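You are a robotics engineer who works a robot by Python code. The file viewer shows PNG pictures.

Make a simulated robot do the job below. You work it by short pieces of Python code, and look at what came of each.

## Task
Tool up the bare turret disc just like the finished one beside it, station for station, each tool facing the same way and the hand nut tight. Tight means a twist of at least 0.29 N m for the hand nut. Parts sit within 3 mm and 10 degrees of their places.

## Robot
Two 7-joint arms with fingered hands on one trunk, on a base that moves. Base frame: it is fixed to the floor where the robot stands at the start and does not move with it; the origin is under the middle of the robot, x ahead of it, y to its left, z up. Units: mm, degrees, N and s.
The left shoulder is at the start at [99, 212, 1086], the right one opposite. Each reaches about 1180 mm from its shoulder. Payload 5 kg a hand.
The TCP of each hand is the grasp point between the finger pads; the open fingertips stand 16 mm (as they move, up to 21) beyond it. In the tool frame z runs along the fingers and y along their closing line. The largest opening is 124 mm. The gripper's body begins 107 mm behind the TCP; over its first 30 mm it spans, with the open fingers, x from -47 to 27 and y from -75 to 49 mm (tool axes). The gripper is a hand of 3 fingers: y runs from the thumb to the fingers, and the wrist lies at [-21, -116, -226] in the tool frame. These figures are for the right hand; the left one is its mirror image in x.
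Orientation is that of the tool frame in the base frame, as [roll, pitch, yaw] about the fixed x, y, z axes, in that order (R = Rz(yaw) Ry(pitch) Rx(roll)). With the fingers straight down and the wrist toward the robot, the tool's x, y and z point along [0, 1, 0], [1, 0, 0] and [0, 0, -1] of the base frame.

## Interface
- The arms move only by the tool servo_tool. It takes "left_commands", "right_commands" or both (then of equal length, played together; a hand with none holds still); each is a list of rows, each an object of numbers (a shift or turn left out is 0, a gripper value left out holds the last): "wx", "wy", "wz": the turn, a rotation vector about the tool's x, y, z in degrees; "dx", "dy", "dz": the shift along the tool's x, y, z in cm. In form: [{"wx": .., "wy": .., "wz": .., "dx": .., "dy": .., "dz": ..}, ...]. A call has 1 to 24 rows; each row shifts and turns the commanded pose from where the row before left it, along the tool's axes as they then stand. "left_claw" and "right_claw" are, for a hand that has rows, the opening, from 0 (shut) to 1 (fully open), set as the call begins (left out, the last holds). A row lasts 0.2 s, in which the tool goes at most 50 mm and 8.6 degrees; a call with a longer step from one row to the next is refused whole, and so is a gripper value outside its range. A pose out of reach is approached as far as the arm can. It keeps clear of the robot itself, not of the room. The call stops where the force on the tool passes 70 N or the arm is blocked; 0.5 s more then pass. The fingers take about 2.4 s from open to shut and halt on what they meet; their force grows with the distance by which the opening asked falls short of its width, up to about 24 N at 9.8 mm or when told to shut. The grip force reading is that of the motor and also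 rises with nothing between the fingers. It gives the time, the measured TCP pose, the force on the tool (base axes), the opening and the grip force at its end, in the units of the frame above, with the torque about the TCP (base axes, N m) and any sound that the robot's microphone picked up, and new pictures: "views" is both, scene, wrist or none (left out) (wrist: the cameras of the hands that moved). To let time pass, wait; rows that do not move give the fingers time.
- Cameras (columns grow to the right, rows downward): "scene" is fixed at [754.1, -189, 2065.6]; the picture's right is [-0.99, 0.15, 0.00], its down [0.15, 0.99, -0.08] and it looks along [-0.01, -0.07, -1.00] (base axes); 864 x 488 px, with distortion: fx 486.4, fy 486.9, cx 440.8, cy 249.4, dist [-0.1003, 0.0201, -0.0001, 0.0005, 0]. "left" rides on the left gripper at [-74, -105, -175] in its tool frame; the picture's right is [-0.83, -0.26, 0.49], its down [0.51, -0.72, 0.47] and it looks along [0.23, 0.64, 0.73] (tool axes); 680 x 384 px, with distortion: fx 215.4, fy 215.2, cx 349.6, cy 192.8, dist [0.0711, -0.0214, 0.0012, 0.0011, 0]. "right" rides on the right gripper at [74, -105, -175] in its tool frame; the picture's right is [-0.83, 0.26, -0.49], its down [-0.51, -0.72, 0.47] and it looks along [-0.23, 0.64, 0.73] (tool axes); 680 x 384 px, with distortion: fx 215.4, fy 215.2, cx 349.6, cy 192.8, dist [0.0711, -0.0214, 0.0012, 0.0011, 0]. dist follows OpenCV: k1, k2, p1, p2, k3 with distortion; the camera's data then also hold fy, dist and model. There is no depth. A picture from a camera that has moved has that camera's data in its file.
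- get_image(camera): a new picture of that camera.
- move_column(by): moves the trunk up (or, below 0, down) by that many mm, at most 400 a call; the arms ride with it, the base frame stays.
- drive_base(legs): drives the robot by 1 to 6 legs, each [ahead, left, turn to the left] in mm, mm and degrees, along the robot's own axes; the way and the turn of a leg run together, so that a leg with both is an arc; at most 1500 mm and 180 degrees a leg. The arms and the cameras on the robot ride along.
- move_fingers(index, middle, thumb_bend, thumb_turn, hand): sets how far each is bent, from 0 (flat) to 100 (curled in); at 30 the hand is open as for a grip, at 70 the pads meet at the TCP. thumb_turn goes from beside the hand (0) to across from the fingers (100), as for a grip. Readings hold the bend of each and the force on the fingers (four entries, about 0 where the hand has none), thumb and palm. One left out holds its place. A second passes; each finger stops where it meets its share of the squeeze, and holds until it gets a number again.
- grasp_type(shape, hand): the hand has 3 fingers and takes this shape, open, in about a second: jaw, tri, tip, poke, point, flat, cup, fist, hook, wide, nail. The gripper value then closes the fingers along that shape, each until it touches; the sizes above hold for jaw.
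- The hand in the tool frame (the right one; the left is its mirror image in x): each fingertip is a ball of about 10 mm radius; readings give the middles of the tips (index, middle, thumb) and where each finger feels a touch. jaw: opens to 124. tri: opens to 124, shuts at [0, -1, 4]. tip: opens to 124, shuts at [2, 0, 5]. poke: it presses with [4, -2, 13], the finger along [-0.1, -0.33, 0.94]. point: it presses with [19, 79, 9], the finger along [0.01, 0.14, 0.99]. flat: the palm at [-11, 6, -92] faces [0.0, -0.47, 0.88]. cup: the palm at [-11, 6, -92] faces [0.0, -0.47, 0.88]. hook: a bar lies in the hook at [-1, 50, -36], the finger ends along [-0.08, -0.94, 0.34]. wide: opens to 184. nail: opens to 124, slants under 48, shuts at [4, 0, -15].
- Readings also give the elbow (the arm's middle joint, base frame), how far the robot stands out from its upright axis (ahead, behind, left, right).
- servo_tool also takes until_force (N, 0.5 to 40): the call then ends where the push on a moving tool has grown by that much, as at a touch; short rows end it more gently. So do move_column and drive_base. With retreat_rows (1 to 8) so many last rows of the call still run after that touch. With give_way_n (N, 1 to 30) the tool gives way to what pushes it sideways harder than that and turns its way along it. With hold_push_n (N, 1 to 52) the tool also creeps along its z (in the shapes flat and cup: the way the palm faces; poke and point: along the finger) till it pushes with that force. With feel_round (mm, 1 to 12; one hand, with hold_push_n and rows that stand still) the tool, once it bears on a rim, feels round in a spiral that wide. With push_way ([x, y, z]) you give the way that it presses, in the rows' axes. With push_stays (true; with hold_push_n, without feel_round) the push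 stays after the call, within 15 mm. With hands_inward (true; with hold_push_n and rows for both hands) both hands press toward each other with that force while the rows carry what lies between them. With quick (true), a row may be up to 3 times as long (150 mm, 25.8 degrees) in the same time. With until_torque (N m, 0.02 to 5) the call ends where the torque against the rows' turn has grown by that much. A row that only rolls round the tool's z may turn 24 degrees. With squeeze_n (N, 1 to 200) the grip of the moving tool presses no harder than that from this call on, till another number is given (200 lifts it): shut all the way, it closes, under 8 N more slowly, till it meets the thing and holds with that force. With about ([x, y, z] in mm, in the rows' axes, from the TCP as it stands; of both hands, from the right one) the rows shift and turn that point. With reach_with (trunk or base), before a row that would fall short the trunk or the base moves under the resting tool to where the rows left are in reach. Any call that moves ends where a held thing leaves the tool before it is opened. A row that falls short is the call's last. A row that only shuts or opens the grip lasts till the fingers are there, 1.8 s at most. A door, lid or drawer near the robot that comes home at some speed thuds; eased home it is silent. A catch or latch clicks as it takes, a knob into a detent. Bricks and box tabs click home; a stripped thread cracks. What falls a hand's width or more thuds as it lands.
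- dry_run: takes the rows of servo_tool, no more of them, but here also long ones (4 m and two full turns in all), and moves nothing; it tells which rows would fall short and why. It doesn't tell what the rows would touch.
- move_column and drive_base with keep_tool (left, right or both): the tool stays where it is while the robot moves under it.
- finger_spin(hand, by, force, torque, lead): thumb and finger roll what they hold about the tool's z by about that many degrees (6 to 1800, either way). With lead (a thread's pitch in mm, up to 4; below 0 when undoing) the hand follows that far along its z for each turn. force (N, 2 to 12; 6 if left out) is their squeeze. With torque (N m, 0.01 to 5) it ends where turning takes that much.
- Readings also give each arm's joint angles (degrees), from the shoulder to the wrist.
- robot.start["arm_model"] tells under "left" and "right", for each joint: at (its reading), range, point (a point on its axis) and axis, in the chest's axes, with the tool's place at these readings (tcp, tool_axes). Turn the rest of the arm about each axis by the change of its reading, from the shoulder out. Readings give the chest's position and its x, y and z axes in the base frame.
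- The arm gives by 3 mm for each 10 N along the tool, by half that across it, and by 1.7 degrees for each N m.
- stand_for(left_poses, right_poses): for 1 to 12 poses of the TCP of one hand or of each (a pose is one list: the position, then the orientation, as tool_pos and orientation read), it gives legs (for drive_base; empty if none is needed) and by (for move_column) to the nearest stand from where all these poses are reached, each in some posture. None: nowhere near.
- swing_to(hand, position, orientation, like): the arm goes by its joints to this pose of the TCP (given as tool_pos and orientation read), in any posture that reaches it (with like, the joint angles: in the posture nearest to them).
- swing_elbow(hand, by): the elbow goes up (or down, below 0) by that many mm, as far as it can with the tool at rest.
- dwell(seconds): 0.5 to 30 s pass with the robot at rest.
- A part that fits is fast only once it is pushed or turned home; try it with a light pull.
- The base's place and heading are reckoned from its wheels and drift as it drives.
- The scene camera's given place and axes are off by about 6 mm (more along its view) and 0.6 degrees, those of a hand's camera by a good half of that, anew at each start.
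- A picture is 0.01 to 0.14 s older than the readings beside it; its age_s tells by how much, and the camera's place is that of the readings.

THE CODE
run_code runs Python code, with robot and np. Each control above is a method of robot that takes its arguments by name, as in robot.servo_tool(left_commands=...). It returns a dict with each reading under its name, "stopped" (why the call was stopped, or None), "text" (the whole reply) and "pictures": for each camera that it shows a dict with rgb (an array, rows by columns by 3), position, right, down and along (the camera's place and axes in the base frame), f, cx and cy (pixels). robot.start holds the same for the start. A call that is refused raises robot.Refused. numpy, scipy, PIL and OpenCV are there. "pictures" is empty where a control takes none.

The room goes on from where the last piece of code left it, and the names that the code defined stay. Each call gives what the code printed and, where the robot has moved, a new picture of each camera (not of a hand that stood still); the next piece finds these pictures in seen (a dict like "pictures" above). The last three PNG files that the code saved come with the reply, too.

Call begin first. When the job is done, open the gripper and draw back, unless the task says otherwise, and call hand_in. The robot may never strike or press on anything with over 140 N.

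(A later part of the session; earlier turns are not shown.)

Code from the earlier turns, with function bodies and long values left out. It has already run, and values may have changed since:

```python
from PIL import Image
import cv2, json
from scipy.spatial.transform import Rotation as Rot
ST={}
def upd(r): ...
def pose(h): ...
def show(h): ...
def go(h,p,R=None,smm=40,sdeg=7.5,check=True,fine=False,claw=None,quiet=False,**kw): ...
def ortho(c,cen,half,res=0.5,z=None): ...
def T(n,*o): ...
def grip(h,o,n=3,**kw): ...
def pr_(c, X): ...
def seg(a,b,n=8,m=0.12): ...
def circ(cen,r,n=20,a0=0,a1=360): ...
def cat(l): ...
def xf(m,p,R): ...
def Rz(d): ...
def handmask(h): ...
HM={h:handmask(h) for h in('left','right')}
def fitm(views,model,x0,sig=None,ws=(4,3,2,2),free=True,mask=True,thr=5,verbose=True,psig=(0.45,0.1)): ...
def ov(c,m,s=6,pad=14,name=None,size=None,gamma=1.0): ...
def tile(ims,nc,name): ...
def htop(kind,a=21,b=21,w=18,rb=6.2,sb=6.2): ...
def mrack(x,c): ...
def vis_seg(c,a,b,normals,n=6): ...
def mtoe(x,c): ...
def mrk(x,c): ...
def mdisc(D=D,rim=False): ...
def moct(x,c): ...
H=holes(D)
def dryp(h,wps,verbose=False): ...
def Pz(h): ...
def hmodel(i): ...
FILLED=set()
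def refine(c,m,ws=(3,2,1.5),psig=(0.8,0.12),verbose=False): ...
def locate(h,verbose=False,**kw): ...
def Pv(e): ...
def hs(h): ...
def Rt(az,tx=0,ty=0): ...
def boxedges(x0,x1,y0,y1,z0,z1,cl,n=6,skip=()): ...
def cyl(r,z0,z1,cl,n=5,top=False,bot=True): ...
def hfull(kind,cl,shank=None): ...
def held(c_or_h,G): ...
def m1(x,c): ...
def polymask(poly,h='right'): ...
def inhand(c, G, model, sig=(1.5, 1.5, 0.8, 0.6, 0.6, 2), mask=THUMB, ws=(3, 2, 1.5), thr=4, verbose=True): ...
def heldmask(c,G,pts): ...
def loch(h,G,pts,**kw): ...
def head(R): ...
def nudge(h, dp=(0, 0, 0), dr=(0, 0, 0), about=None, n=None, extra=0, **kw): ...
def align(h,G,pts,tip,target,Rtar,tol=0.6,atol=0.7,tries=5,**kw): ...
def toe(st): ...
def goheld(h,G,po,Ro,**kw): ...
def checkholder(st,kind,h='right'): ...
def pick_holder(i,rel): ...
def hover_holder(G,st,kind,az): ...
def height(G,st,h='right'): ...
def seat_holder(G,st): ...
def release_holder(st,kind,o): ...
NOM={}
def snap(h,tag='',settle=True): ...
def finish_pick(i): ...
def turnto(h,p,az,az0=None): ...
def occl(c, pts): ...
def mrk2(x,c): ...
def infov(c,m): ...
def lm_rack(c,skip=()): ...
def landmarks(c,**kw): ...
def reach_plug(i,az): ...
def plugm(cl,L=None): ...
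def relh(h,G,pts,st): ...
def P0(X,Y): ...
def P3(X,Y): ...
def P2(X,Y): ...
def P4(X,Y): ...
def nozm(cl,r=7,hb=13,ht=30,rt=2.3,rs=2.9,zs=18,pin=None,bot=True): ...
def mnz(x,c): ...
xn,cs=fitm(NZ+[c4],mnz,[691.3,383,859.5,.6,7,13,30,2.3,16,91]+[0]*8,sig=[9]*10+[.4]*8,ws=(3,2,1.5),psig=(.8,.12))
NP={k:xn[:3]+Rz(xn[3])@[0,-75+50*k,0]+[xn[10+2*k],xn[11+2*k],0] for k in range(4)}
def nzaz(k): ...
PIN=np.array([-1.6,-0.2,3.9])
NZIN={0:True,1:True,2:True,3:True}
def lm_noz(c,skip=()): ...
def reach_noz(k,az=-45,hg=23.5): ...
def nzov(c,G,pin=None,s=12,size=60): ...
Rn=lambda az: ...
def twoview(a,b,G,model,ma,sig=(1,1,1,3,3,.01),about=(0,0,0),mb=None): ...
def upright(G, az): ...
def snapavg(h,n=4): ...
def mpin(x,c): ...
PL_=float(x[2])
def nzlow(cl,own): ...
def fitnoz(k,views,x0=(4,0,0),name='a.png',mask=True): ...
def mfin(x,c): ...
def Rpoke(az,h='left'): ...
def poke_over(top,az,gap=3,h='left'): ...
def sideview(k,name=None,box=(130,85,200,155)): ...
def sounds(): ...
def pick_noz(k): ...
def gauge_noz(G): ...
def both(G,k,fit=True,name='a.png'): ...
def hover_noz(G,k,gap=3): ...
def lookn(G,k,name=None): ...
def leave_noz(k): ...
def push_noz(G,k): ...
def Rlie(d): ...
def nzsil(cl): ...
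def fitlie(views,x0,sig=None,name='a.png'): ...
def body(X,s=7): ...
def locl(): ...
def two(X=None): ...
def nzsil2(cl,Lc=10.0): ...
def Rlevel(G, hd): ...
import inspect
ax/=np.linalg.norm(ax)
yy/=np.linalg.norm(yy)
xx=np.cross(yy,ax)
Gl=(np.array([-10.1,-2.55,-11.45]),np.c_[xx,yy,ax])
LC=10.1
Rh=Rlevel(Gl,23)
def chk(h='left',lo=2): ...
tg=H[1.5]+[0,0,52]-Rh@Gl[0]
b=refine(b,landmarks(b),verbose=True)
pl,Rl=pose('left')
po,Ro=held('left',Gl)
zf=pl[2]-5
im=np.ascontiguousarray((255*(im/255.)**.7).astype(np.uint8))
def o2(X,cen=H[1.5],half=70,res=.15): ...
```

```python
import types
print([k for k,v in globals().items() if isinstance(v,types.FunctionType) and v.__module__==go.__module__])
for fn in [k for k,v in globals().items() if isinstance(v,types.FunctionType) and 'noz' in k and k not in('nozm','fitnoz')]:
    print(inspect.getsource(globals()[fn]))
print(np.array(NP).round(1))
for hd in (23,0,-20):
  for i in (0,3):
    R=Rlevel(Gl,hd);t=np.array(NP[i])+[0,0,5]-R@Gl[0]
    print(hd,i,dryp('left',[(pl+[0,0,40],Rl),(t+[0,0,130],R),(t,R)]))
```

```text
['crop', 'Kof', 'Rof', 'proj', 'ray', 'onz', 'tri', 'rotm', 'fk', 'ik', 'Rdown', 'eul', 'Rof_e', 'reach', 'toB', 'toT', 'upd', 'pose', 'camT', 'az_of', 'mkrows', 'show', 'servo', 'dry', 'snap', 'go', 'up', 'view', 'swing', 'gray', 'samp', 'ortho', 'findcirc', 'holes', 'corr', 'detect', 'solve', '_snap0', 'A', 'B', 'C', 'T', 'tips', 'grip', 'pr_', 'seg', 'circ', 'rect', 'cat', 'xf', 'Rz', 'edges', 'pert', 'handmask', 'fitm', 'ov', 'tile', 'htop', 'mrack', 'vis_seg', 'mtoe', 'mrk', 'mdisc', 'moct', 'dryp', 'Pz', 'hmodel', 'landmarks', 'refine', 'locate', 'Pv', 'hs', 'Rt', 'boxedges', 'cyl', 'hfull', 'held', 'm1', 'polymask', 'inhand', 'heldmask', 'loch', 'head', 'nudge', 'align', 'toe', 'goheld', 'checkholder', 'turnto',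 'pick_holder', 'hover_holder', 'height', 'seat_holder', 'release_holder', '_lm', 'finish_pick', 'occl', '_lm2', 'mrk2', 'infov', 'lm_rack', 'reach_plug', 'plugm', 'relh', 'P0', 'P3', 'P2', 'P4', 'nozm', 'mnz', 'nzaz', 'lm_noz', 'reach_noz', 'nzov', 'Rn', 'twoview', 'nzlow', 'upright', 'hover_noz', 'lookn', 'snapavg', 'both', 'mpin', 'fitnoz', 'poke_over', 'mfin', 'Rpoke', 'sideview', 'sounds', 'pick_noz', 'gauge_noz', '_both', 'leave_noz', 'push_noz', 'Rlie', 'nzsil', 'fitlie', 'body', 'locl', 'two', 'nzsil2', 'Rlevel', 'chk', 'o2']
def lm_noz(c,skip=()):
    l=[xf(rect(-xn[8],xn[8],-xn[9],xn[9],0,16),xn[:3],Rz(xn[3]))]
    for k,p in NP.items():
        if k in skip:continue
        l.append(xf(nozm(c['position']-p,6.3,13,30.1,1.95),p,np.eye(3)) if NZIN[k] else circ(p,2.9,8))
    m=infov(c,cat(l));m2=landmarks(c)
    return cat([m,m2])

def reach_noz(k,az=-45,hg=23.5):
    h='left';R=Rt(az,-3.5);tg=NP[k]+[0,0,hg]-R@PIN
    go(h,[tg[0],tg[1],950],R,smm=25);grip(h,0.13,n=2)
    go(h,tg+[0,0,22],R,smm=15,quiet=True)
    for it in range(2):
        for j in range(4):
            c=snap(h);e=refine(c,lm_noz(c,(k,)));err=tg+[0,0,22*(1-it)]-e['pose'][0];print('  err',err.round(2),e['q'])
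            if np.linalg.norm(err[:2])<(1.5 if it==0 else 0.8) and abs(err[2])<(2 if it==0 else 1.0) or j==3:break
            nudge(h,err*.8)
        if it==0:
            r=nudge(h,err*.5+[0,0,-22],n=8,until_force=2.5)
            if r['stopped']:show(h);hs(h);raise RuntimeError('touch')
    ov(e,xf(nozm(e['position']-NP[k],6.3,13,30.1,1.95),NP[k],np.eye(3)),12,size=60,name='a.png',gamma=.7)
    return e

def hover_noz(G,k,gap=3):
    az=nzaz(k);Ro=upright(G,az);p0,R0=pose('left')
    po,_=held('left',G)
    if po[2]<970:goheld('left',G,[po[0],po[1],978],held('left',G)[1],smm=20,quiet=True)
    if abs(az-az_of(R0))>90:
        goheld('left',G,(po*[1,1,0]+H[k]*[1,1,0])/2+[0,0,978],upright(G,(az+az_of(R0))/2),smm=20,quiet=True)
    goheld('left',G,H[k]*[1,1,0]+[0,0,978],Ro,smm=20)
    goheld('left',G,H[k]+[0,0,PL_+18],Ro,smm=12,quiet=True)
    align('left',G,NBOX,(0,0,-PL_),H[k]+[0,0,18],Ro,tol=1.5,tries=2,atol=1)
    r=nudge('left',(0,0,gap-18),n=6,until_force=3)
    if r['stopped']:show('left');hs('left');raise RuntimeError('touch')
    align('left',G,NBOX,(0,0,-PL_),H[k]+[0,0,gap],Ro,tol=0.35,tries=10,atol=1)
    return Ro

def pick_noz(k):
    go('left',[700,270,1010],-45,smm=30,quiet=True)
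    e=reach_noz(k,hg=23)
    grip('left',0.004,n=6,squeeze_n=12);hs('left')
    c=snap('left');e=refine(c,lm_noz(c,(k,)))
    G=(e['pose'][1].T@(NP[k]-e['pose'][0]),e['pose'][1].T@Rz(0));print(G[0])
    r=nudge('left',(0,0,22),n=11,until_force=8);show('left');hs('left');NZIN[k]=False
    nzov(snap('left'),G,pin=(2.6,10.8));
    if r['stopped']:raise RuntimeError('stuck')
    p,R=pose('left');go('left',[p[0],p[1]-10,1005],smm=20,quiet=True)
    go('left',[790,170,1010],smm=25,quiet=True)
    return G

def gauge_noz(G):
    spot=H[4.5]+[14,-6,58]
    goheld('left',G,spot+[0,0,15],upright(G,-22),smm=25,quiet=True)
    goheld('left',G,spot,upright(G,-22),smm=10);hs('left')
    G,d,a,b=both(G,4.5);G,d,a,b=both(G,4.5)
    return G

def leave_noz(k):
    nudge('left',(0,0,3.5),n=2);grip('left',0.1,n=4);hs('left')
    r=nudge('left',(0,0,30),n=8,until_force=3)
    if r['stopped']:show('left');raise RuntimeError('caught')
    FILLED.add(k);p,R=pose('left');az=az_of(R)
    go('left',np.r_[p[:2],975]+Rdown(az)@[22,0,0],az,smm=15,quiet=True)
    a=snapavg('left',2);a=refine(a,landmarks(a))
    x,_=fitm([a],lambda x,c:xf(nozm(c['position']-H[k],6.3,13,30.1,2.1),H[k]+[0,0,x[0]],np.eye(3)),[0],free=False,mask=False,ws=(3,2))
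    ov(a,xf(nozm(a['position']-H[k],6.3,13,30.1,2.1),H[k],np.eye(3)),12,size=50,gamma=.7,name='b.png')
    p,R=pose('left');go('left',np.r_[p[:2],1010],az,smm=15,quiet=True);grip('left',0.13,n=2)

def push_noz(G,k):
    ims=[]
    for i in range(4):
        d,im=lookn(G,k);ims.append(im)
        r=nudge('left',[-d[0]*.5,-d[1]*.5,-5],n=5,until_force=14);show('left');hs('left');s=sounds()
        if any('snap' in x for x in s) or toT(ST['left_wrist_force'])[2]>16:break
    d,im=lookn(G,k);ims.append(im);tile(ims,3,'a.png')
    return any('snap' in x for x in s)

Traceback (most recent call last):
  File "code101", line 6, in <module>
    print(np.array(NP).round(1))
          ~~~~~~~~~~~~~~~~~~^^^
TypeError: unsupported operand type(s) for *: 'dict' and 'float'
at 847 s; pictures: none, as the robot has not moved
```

```python
print(NP,xn.round(1),NZIN,FILLED)
pl,Rl=pose('left')
for hd in (23,0,-20):
  for i in (0,3):
    R=Rlevel(Gl,hd);t=np.array(NP[i])+[0,0,5]-R@Gl[0]
    print(hd,i,dryp('left',[(pl+[0,0,40],Rl),(t+[0,0,130],R),(t,R)]))
```

```text
{0: array([691.8 , 307.89, 860.16]), 1: array([691.24, 358.01, 860.16]), 2: array([690.69, 408.02, 860.16]), 3: array([690.18, 457.9 , 860.16])} [690.9 382.9 860.2   0.6   6.3  13.1  30.1   1.9  16.   91.    0.1  -0.    0.    0.1   0.    0.1   0.1   0. ] {0: False, 1: False, 2: False, 3: False} {1, 2, 3, 4, 5, 6, 7, 8, 4.5, 5.5, 6.5}
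23 0 every row is in reach
23 3 every row is in reach
0 0 every row is in reach
0 3 every row is in reach
-20 0 every row is in reach
-20 3 every row is in reach
at 847 s; pictures: scene
```

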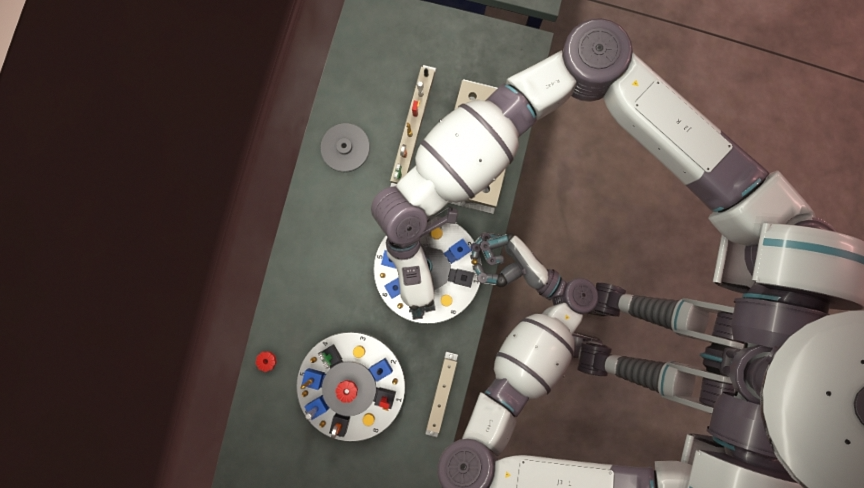

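```python
go('right',(860,100,1050),Rt(110,-15),smm=25)
go('left',pl+[0,0,35],Rl,smm=15);chk()
Rs=Rlevel(Gl,5)
tg=NP[0]+[0,0,13+15]-Rs@Gl[0]
go('left',tg+[0,0,100],Rs,smm=25);chk()
go('left',tg+[0,0,25],Rs,smm=20);chk()
go('left',tg,Rs,smm=8,until_force=4);chk()
for p,R in (((770,320,985),Rt(115,-30)),((790,330,1020),Rt(150,-25)),((760,300,970),Rt(150,-30))):
    print(dryp('right',[(p,R)]),(np.array(p)+R@NOM['right'][2]).round(0))
```

```text
right p=[ 859.3  100.7 1050.6] az=110.1 z=[-0.09  0.24 -0.97] F=[-0.1  0.8 -0.7] M=[-0.05  0.03  0.03] open=31.0 gf=0.0 elbow=[ 602. -337. 1250.] q=[108, 37, -88, 81, 136, -70, -75] t=848.5 stop=None
left p=[712.   49.2 998.7] az=-66.9 z=[0.92 0.4  0.02] F=[-0.4 -0.1 -0.8] M=[ 0.   -0.03  0.02] open=6.6 gf=5.4 elbow=[ 606.  477. 1092.] q=[89, 20, -112, 127, -39, -100, 12] t=849.5 stop=None
   ff [3.1, 0.0, 0.0, 0.0, 3.2, 0.0] 6.6
left p=[705.3 307.2 996.3] az=-85.0 z=[1.   0.09 0.02] F=[-0.  -0.8  0.5] M=[-0.01  0.02  0.  ] open=6.3 gf=5.3 elbow=[ 360.  780. 1213.] q=[97, 69, -122, 137, -69, -54, 40] t=852.3 stop=None
   ff [3.1, 0.0, 0.0, 0.0, 3.1, 0.1] 6.3
left p=[701.5 309.2 926.4] az=-85.1 z=[0.99 0.09 0.03] F=[ 0.  -0.6 -0.5] M=[ 0.01 -0.04 -0.02] open=6.3 gf=5.7 elbow=[ 375.  762. 1174.] q=[87, 65, -121, 129, -77, -58, 44] t=853.5 stop=None
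   ff [3.1, 0.0, 0.0, 0.0, 3.1, 0.1] 6.3
left p=[704.2 306.3 898. ] az=-85.2 z=[1.   0.09 0.03] F=[-0.1  0.1 -0.2] M=[-0.03  0.03  0.03] open=6.3 gf=5.2 elbow=[ 386.  757. 1160.] q=[85, 63, -120, 126, -78, -59, 45] t=855.0 stop=None
   ff [3.1, 0.1, 0.0, 0.0, 3.1, 0.0] 6.3
every row is in reach [ 779.  127. 1084.]
every row is in reach [ 900.  182. 1134.]
every row is in reach [ 878.  147. 1069.]
at 855 s; pictures: scene, right, left
```

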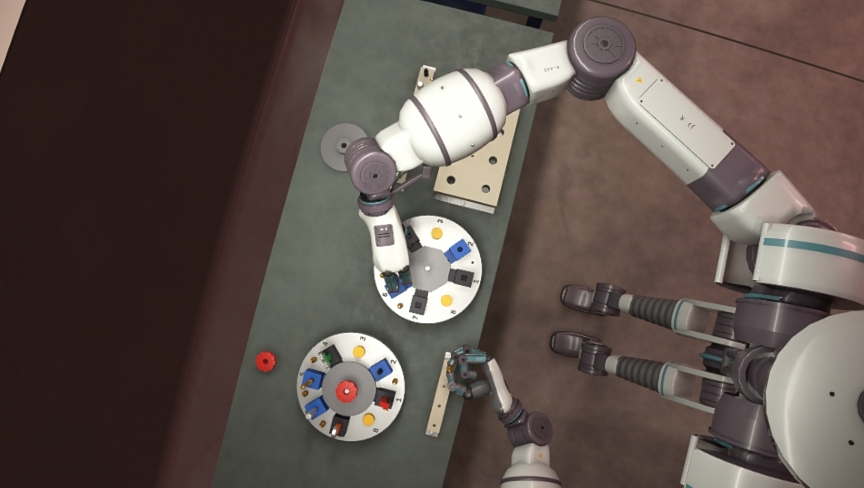

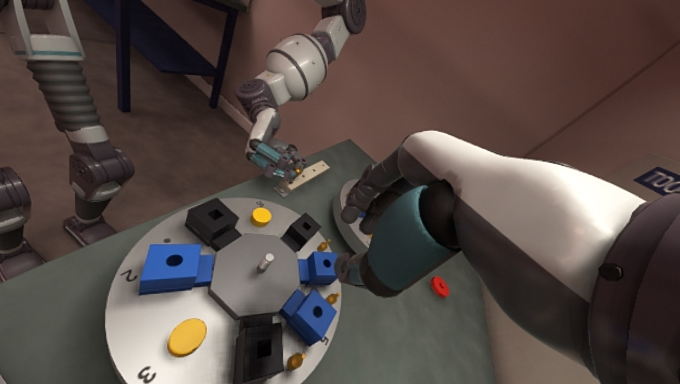

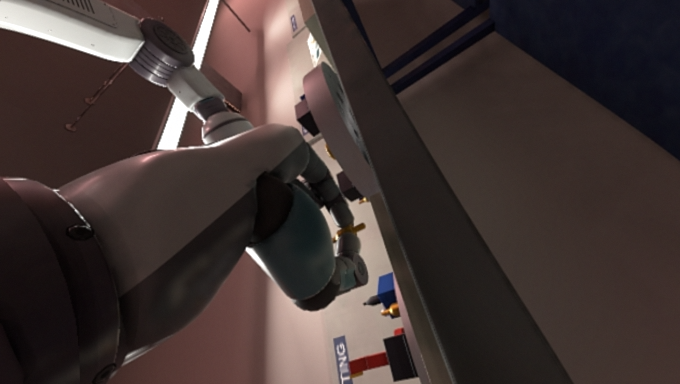

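```python
VA=((770,320,975),Rt(115,-30));VB=((760,345,975),Rt(160,-30))
def rview(V):
    go('right',*V,smm=25,quiet=True);b=snapavg('right',3)
    po,Ro=held('left',Gl);uv=pr_(b,np.array([[x,y,z] for x in(-25,45) for y in(-70,70) for z in(-150,-3)])@pose('left')[1].T+pose('left')[0])
    m=np.zeros((384,680),np.uint8);cv2.fillConvexPoly(m,cv2.convexHull(uv.astype(np.int32)),1);b['mask']=(m>0)|HM['right']
    b=refine(b,lm_noz(b,(0,)),verbose=True);return b
go('right',(800,250,1030),Rt(115,-30),smm=25,quiet=True)
b1=rview(VA);b2=rview(VB);show('right');show('left')
po,Ro=held('left',Gl);print(po-NP[0])
tile([ov(c,cat([xf(nzsil2(Ro.T@(c['position']-po),LC),po,Ro),circ(NP[0],2.9,12)]),14,size=56,gamma=.7) for c in(b1,b2)],2,'a.png')
```

```text
refine d [-0.43 -0.45 -0.71 -0.1  -0.   -0.09] sd [0.28 0.34 0.52 0.1  0.11 0.08] (62, 0.09)
refine d [-0.18 -0.75 -0.24 -0.08 -0.08 -0.05] sd [0.25 0.11 0.29 0.08 0.09 0.07] (83, 0.17)
right p=[758.7 342.7 977.3] az=159.8 z=[-0.47  0.17 -0.86] F=[-0.2  0.1  0.4] M=[-0.01  0.02  0.  ] open=31.0 gf=0.0 elbow=[ 657.  -23. 1174.] q=[99, -2, -87, 46, 141, -106, -105] t=860.9 stop=None
left p=[703.1 306.3 898.2] az=-85.5 z=[1.   0.08 0.02] F=[0.6 0.1 0.4] M=[-0.   -0.02  0.01] open=6.3 gf=5.0 elbow=[ 387.  756. 1160.] q=[86, 63, -121, 126, -78, -58, 46] t=860.9 stop=None
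[-0.02 -0.92 27.47]
at 861 s; pictures: scene, right, a.png
```

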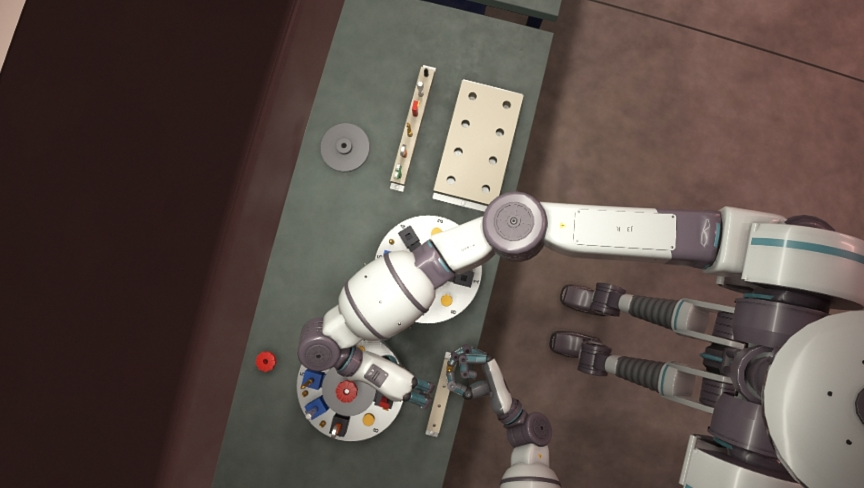

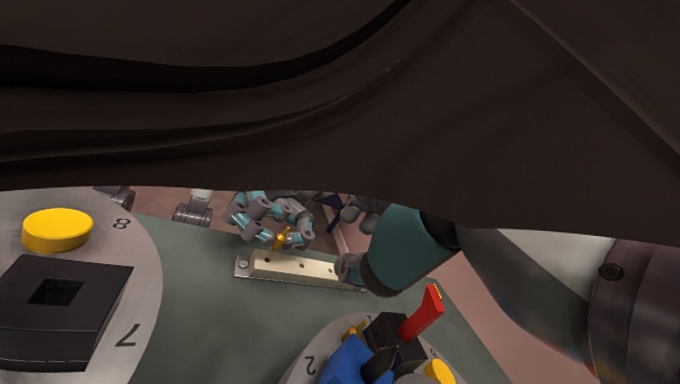

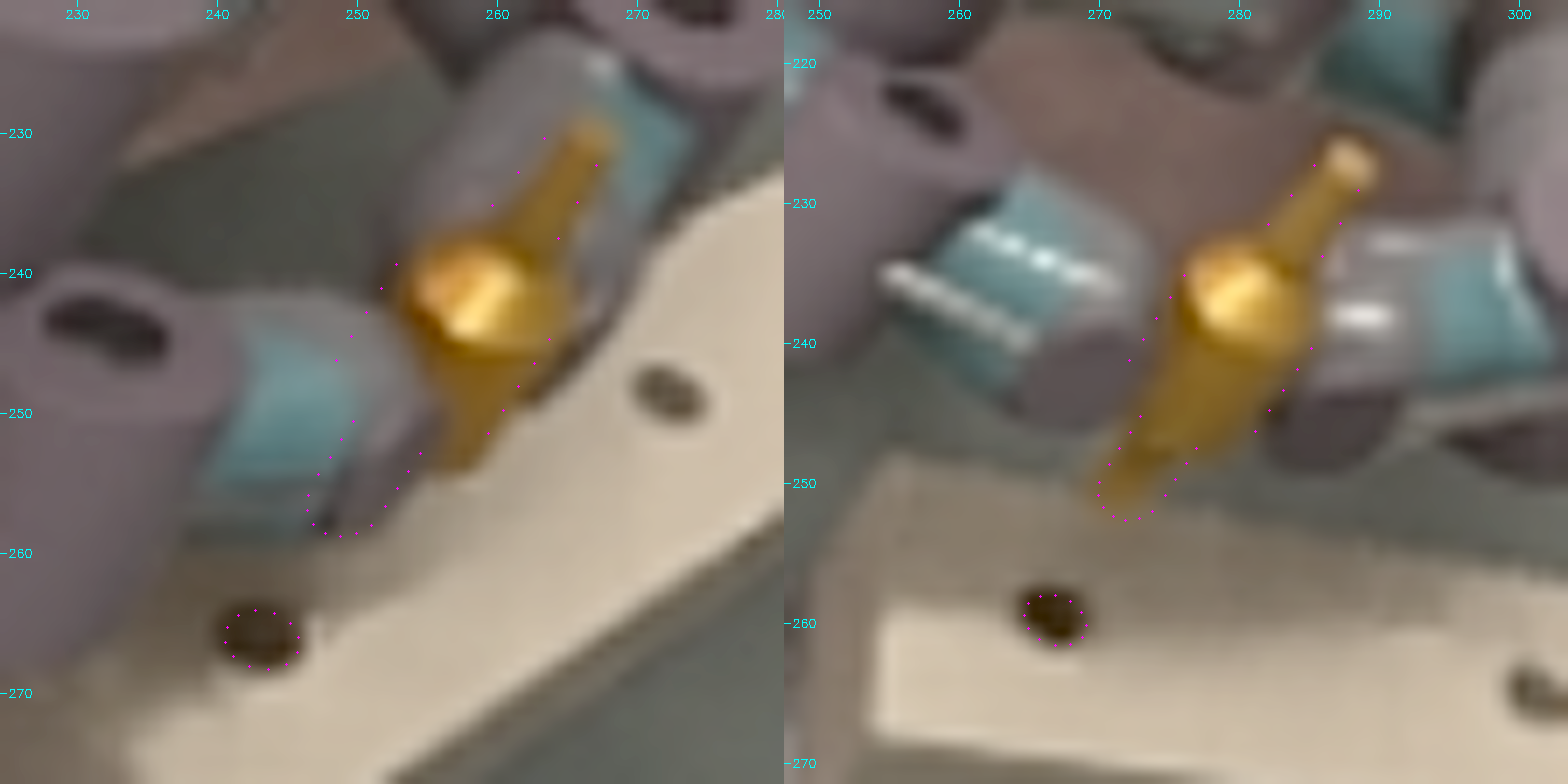

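```python
a=snapavg('left',3)
def sil(cl,parts,sides=(-90,90)):
    an=np.degrees(np.arctan2(cl[1],cl[0]));l=[]
    for s in sides:
        Q=Rz(an+s)
        if 'b' in parts:l.append(seg(Q@[6.35,0,0],Q@[6.35,0,14],5))
        if 'p' in parts:l.append(seg(Q@[2.75,0,-LC],Q@[2.75,0,-5],3))
    if 's' in parts:
        for s in(-90,90):Q=Rz(an+s);l.append(seg(Q@[2.6,0,22],Q@[2.1,0,30],4))
        l.append(circ((0,0,30.1),2.05,8))
    return cat(l)
Xs=T('spout',(b1,(266.7,230.6)),(b2,(287.9,227.0)));print('model',po+Ro@[0,0,30.1])
def fm(x,c):
    R=Rot.from_rotvec(np.radians([-x[4],x[3],0])).as_matrix();p=po+x[:3];cl=c['position']-p
    if c['id']==b1['id']:m=cat([sil(cl,'s'),sil(cl,'b',(90,))])
    else:m=sil(cl,'sbp')
    return xf(m,p,R)
x,_=fitm([b1,b2],fm,[1.8,0.5,0,0,2],sig=[2,2,1,3,3],free=False,mask=False,ws=(2,1.5,1.2),thr=3)
print('pin tip rel',(po+x[:3]+np.r_[-np.radians(x[3:])*LC,-13]-NP[0]).round(2))
pa,Ra=held(a,Gl)
tile([ov(c,fm(x,c),14,size=44,gamma=.7) for c in(b1,b2)]+[ov(a,xf(nzsil2(Ra.T@(a['position']-pa),LC),pa,Ra),14,size=44,gamma=.7)],3,'a.png')
```

```text
spout [692.9 306.5 919.1] 0.2
model [691.81 306.97 917.73]
fit [ 1.57 -1.23  1.18 -0.95  2.28] sd [0.56 0.41 0.39 1.3  1.04] n 53 med|r| 0.2
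pin tip rel [ 1.72 -2.55 15.65]
at 861 s; pictures: scene, a.png
```

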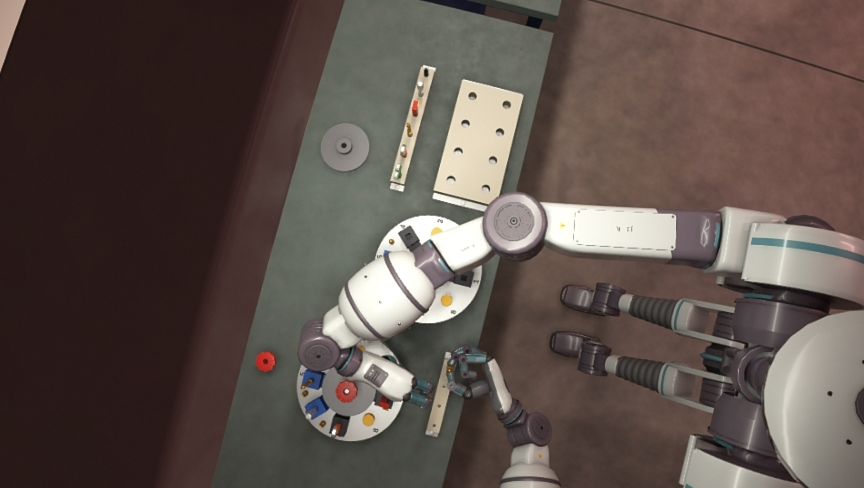

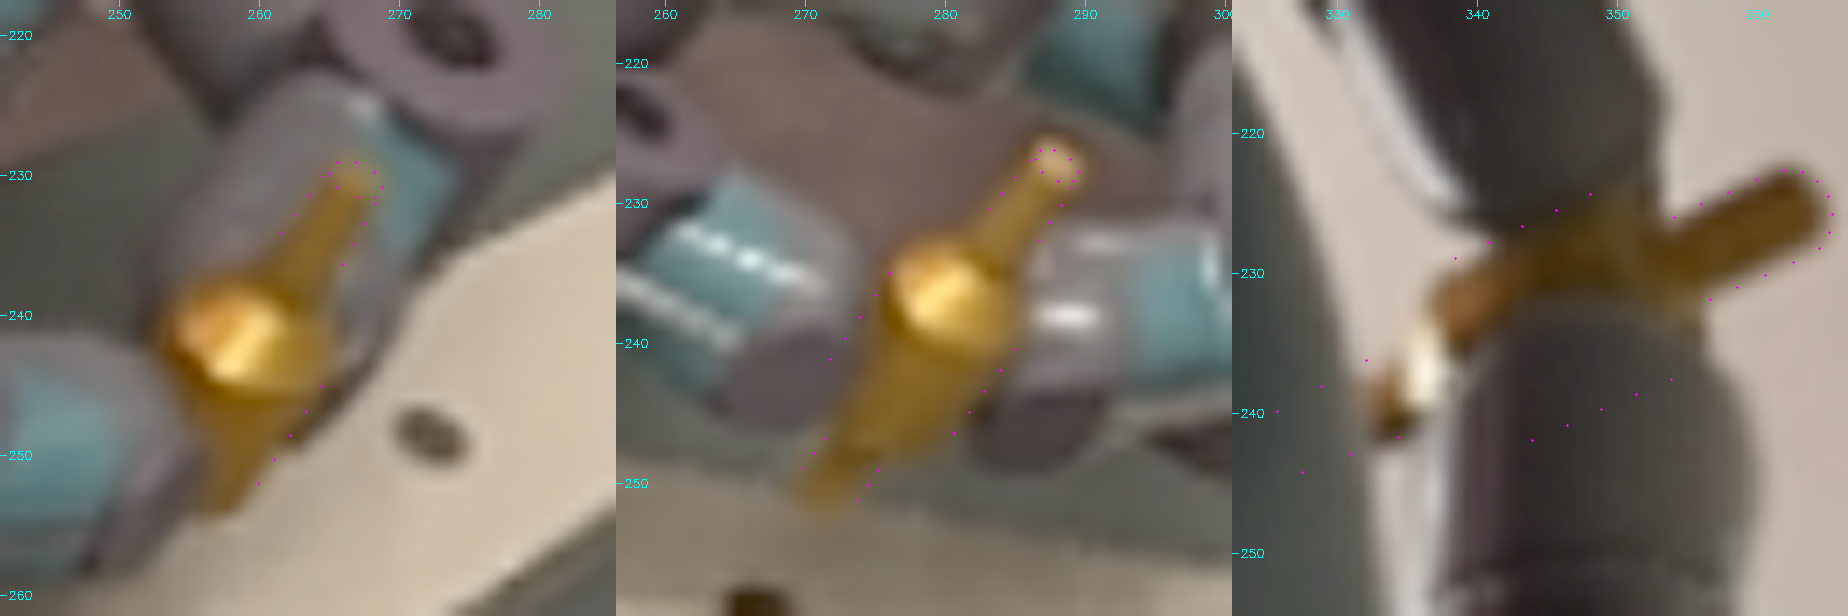

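```python
def setG(x):
    p,R=pose('left');Rn_=Rot.from_rotvec(np.radians([-x[4],x[3],0])).as_matrix()
    return (R.T@(po+x[:3]-p),R.T@Rn_)
Gk=setG(x)
def tipk():
    p,R=held('left',Gk);return p+R@[0,0,-13]-NP[0],np.degrees(R[:2,2])
t,tl=tipk();print(t,tl)
nudge('left',np.array([0,0,3.5])-t,(tl[1],-tl[0],0),about=NP[0]+t,n=6,extra=2,until_force=2);show('left')
for i in range(4):
    upd(robot.dwell(seconds=.5));t,tl=tipk();print(t.round(2),tl.round(1))
    if np.linalg.norm(t[:2])<0.5:break
    nudge('left',-t*[.7,.7,0],extra=1)
b2=rview(VB);b1=rview(VA)
upd(robot.dwell(seconds=.5));po,Ro=held('left',Gk);print(tipk())
x,_=fitm([b1,b2],fm,[0,0,0,0,0],sig=[1.2,1.2,.7,1.5,1.5],free=False,mask=False,ws=(2,1.5,1.2),thr=3)
print('pin tip rel',(po+x[:3]+np.r_[-np.radians(x[3:])*LC,-13]-NP[0]).round(2))
tile([ov(c,cat([fm(x,c),circ(NP[0],2.9,10)]),16,size=44,gamma=.7) for c in(b1,b2)],2,'a.png')
```

```text
[ 1.77 -2.67 15.66] [-0.95  2.28]
left p=[701.7 308.6 885.4] az=-85.4 z=[1.   0.08 0.  ] F=[-0.   0.5 -0.6] M=[ 0.02 -0.03  0.01] open=6.3 gf=5.1 elbow=[ 384.  756. 1160.] q=[86, 63, -121, 126, -77, -57, 44] t=863.2 stop=None
[ 0.34 -0.6   2.91] [ 0.4 -0.1]
[-1.15  1.16  2.91] [ 0.4 -0.1]
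[ 0.76 -1.08  3.51] [ 0.4 -0.1]
[ 0.84 -0.5   3.61] [ 0.4 -0.1]
refine d [-0.36 -0.36  0.62 -0.05 -0.08 -0.13] sd [0.28 0.11 0.32 0.09 0.09 0.07] (70, 0.14)
refine d [-0.88 -0.89 -0.73 -0.09  0.03  0.  ] sd [0.29 0.32 0.52 0.1  0.11 0.08] (63, 0.09)
(array([ 0.6 , -0.71,  3.41]), array([ 0.37, -0.05]))
fit [-1.    0.45  0.08 -0.32  1.09] sd [0.47 0.35 0.37 0.98 0.8 ] n 52 med|r| 0.19
pin tip rel [-0.26 -0.47  3.48]
at 871 s; pictures: scene, right, left, a.png
```

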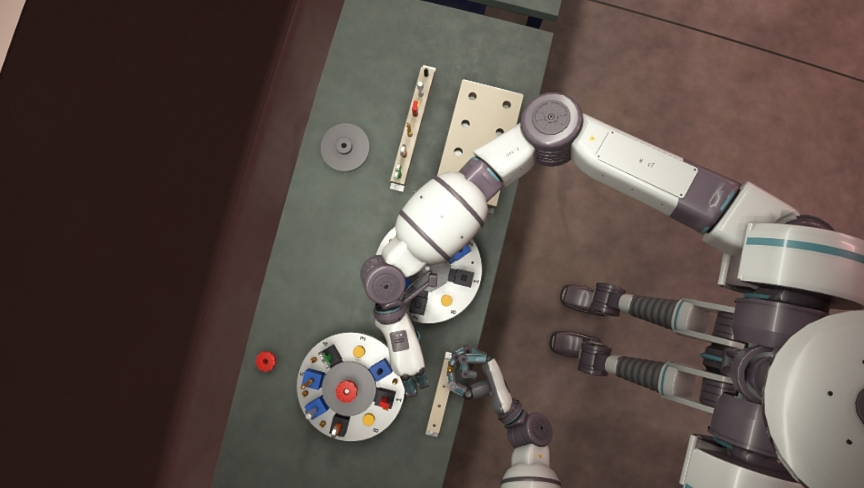

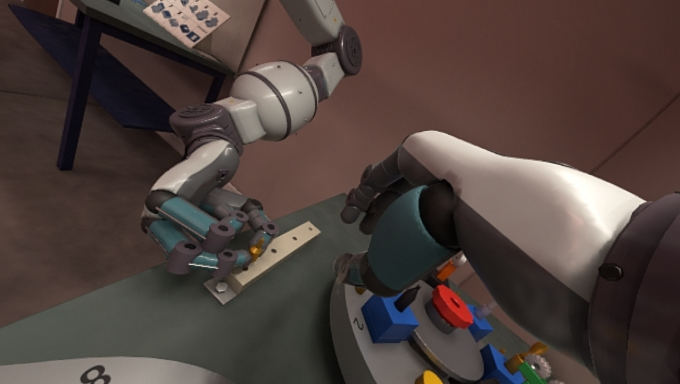

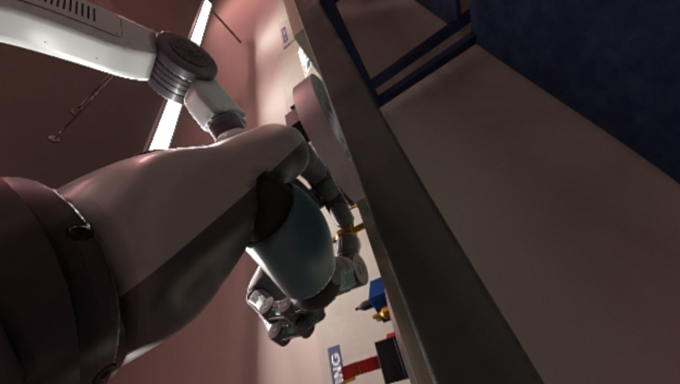

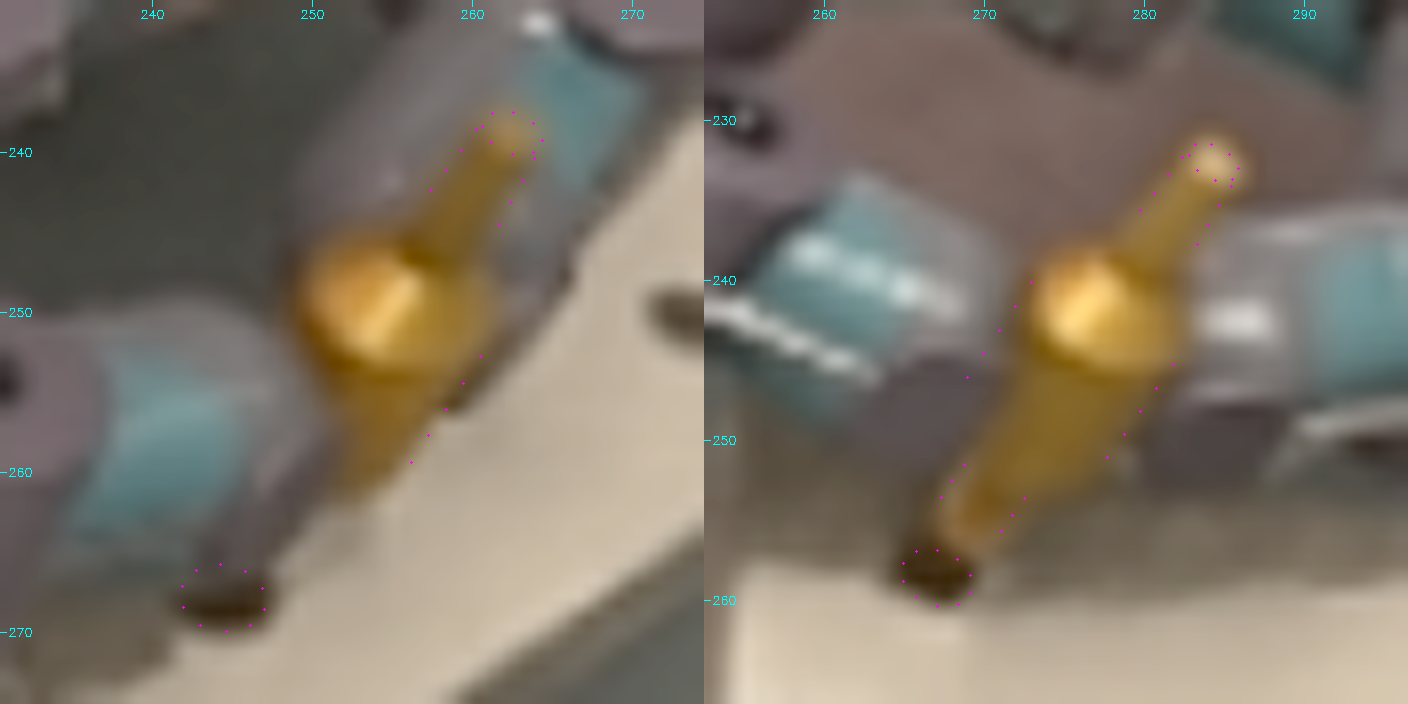

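```python
Gk=setG(x);print(tipk())
r=nudge('left',(0.1,0.3,-11),n=11,until_force=2.0);show('left');hs('left');print(tipk(),sounds())
b=snapavg('right',2);b=refine(b,lm_noz(b,(0,)));a=snap('left')
po,Ro=held('left',Gk);pa,Ra=held(a,Gk)
tile([ov(b,cat([xf(nzsil2(Ro.T@(b['position']-po),LC),po,Ro),circ(NP[0],2.9,10)]),12,size=64,gamma=.7),ov(a,xf(nzsil2(Ra.T@(a['position']-pa),LC),*held(a,Gl)),12,size=64,gamma=.7)],2,'a.png')
```

```text
(array([-0.24, -0.52,  3.48]), array([-0.32,  1.09]))
left p=[699.3 309.9 875.3] az=-85.5 z=[1.   0.08 0.01] F=[ 0.7 -0.8  0.5] M=[0.02 0.01 0.07] open=6.0 gf=5.2 elbow=[ 387.  754. 1156.] q=[86, 62, -122, 125, -78, -58, 44] t=873.7 stop=None
  fingers [3.1, 0.1, 0.0, 0.1, 2.7, 0.0] [[-5.5, 10.9, -14.0], [12.2, -3.8, -69.1], [-2.7, -16.0, -17.6]] [[-5.0, 4.1, -12.1], None, [-3.7, -7.7, -13.1]] | []
(array([-2.78,  1.03, -7.34]), array([-0.45,  1.06])) []
at 875 s; pictures: scene, left, a.png
```

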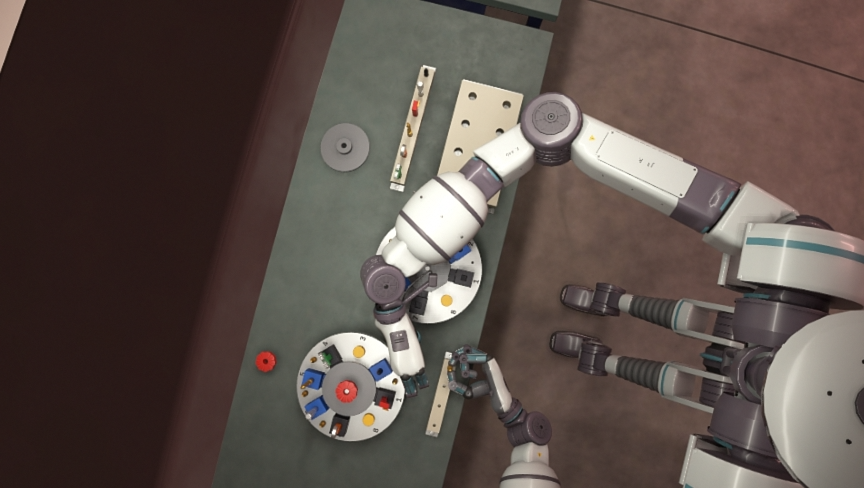

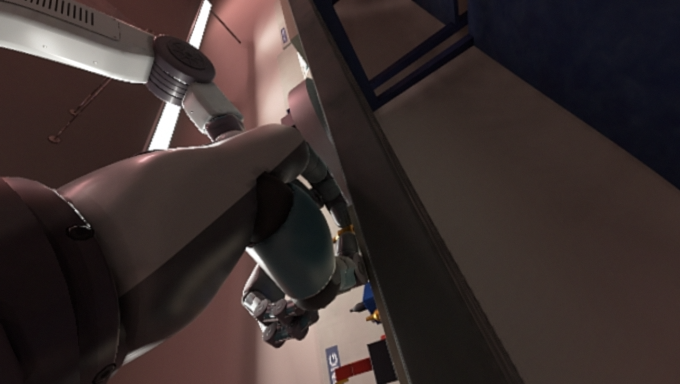

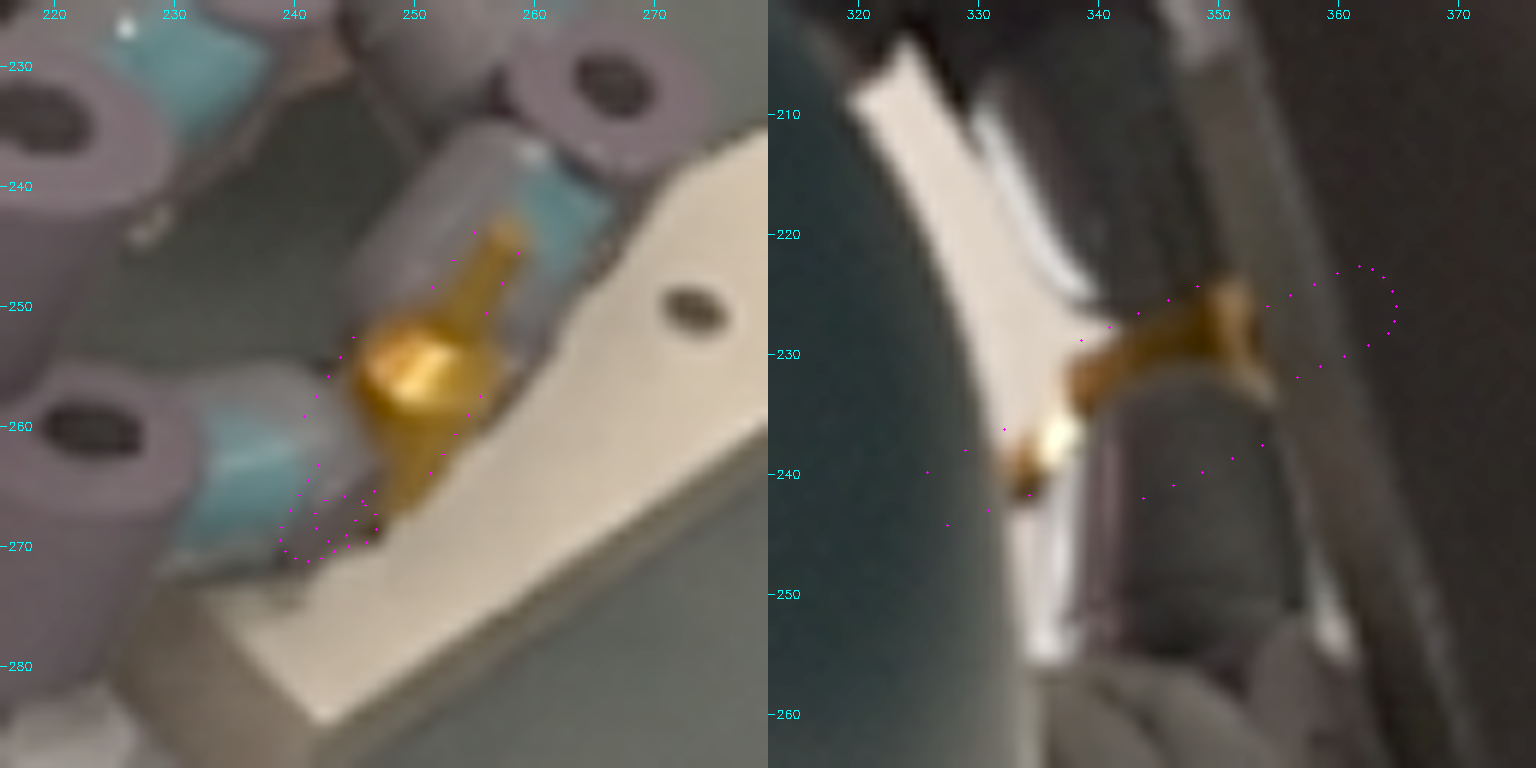

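```python
nudge('left',(1.5,-0.5,0.3),n=2,extra=1);show('left');hs('left');print(tipk())
grip('left',0.14,n=5);show('left');hs('left');print(sounds())
b=snapavg('right',2);b=refine(b,lm_noz(b,(0,)))
ov(b,xf(nozm(b['position']-NP[0],6.3,13,30.1,1.95),NP[0],np.eye(3)),12,size=70,name='a.png',gamma=.7);
```

```text
left p=[701.1 307.7 874.3] az=-85.4 z=[1.   0.08 0.01] F=[ 0.5  0.5 -0.4] M=[ 0.01  0.01 -0.02] open=6.0 gf=5.2 elbow=[ 391.  754. 1154.] q=[86, 62, -122, 125, -78, -58, 44] t=875.5 stop=None
  fingers [4.0, 0.1, 0.0, 0.0, 3.9, 0.0] [[-6.3, 11.1, -15.1], [12.2, -3.8, -69.1], [-2.7, -16.0, -17.6]] [[-4.7, 3.9, -11.0], None, [-4.3, -7.7, -13.3]] | []
(array([-0.99, -1.31, -8.32]), array([-0.38,  1.18]))
left p=[701.1 307.7 874.3] az=-85.4 z=[1.   0.08 0.01] F=[ 0.4  0.1 -0.1] M=[ 0.02 -0.02 -0.04] open=17.1 gf=0.0 elbow=[ 391.  754. 1154.] q=[86, 62, -122, 125, -78, -58, 44] t=877.5 stop=None
  fingers [0.1, 0.1, 0.0, 0.1, 0.0, 0.0] [[-4.7, 18.5, -12.9], [13.2, -5.1, -56.8], [-2.8, -20.2, -15.6]] [[-4.7, 3.9, -11.0], None, [-4.3, -7.7, -13.3]] | []
[]
at 878 s; pictures: scene, left, a.png
```

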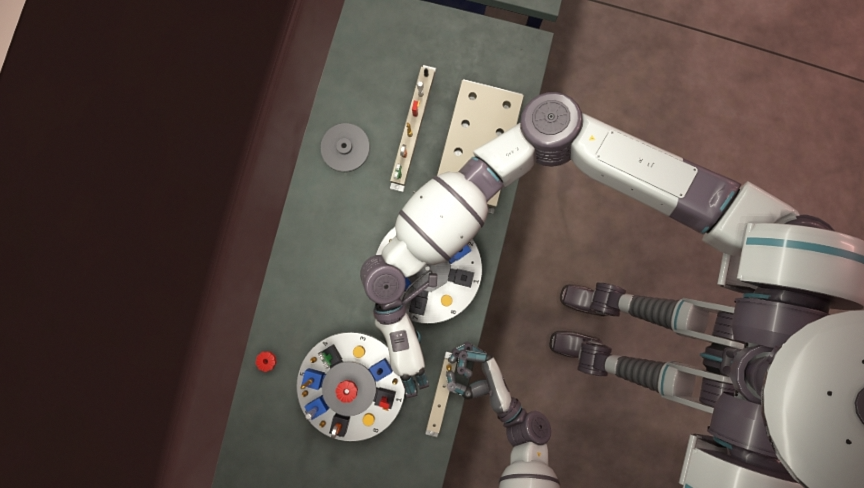

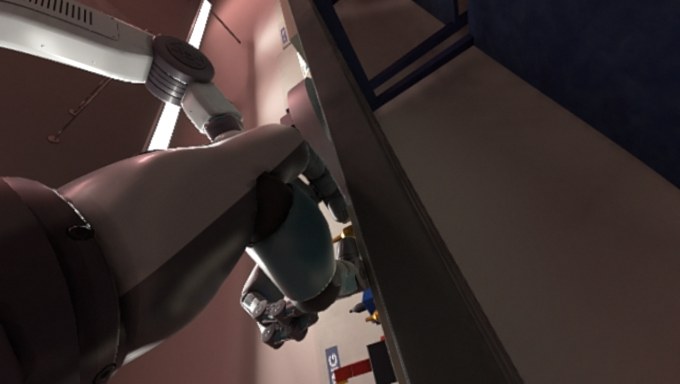

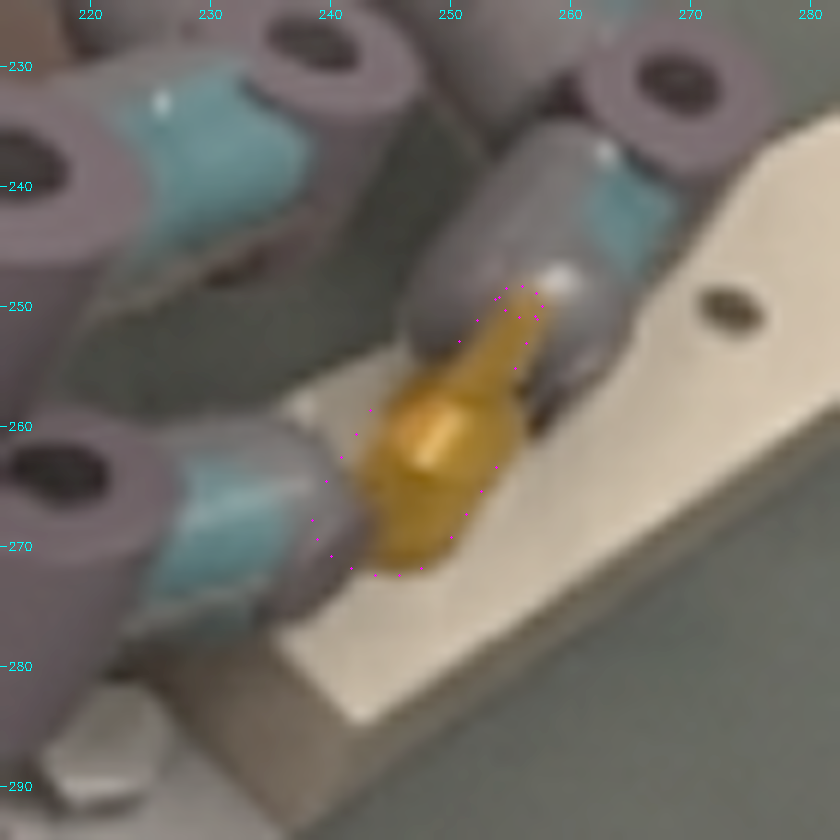

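```python
NZIN[0]=True
go('right',(830,200,1050),Rt(115,-25),smm=25,quiet=True)
go('right',(930,-40,1060),Rt(110,-15),smm=30)
nudge('left',(0,0,2),n=1);grip('left',0.24,n=3);hs('left')
r=nudge('left',(-25,-2,3),n=6,until_force=2.5);show('left')
assert not r['stopped']
p,R=pose('left')
go('left',p+[0,0,140],R,smm=25)
print(dryp('left',[((700,280,1020),-45)]))
go('left',(700,280,1020),-45,smm=25,sdeg=6)
upd(robot.grasp_type(shape='tip',hand='left'));grip('left',0.13,n=10);hs('left');print(PIN,PL_)
```

```text
right p=[ 931.1  -37.7 1060.6] az=110.0 z=[-0.09  0.25 -0.96] F=[0.1 0.4 0.5] M=[ 0.01  0.01 -0.01] open=31.0 gf=0.1 elbow=[ 593. -347. 1248.] q=[106, 38, -82, 63, 136, -86, -87] t=882.2 stop=None
  fingers [0.0, 0.0, 0.1, 0.1, 0.0, 0.0] [[-3.7, 25.1, -14.2], [13.2, -5.1, -56.8], [-2.7, -25.8, -16.5]] [[-4.7, 3.9, -11.0], None, [-4.3, -7.7, -13.3]] | []
left p=[676.8 306.7 881.1] az=-85.4 z=[1.   0.08 0.01] F=[-0.3 -0.1 -0.9] M=[0.01 0.04 0.01] open=29.3 gf=0.1 elbow=[ 377.  756. 1155.] q=[84, 63, -123, 127, -79, -59, 42] t=885.5 stop=None
left p=[ 675.7  305.  1021.4] az=-85.4 z=[1.   0.08 0.  ] F=[0.1 0.  0. ] M=[-0.01 -0.02 -0.02] open=29.3 gf=0.0 elbow=[ 329.  793. 1218.] q=[96, 73, -120, 143, -64, -50, 33] t=887.3 stop=None
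left hand would fall short: row 1, 2, 3, 4 (row 1: joint 4 at its end (1 is at the shoulder); short by 6.0 mm and 19.0 degrees; another posture of the arm reaches the last pose; with reach_with the robot looks for a place from which the rows are in reach) [0, 0, 0, 0]
Traceback (most recent call last):
  File "code109", line 11, in <module>
    go('left',(700,280,1020),-45,smm=25,sdeg=6)
    ~~^^^^^^^^^^^^^^^^^^^^^^^^^^^^^^^^^^^^^^^^^
  File "code7", line 16, in go
    raise RuntimeError('dry: '+t)
RuntimeError: dry: left hand would fall short: row 1, 2, 3, 4, 5, 6, 7, 8, 9, 10, 11, 12 (row 1: joint 4 at its end (1 is at the shoulder); short by 1.0 mm and 3.0 degrees; another posture of the arm reaches the last pose; with reach_with the robot looks for a place from which the rows are in reach)
left fingertips at the last pose, as now bent (base frame): [[761.0, -34.0, 1033.0], [765.0, 0.0, 1076.0], [743.0, 14.0, 1035.0]]
at 887 s; pictures: scene, right, left
```

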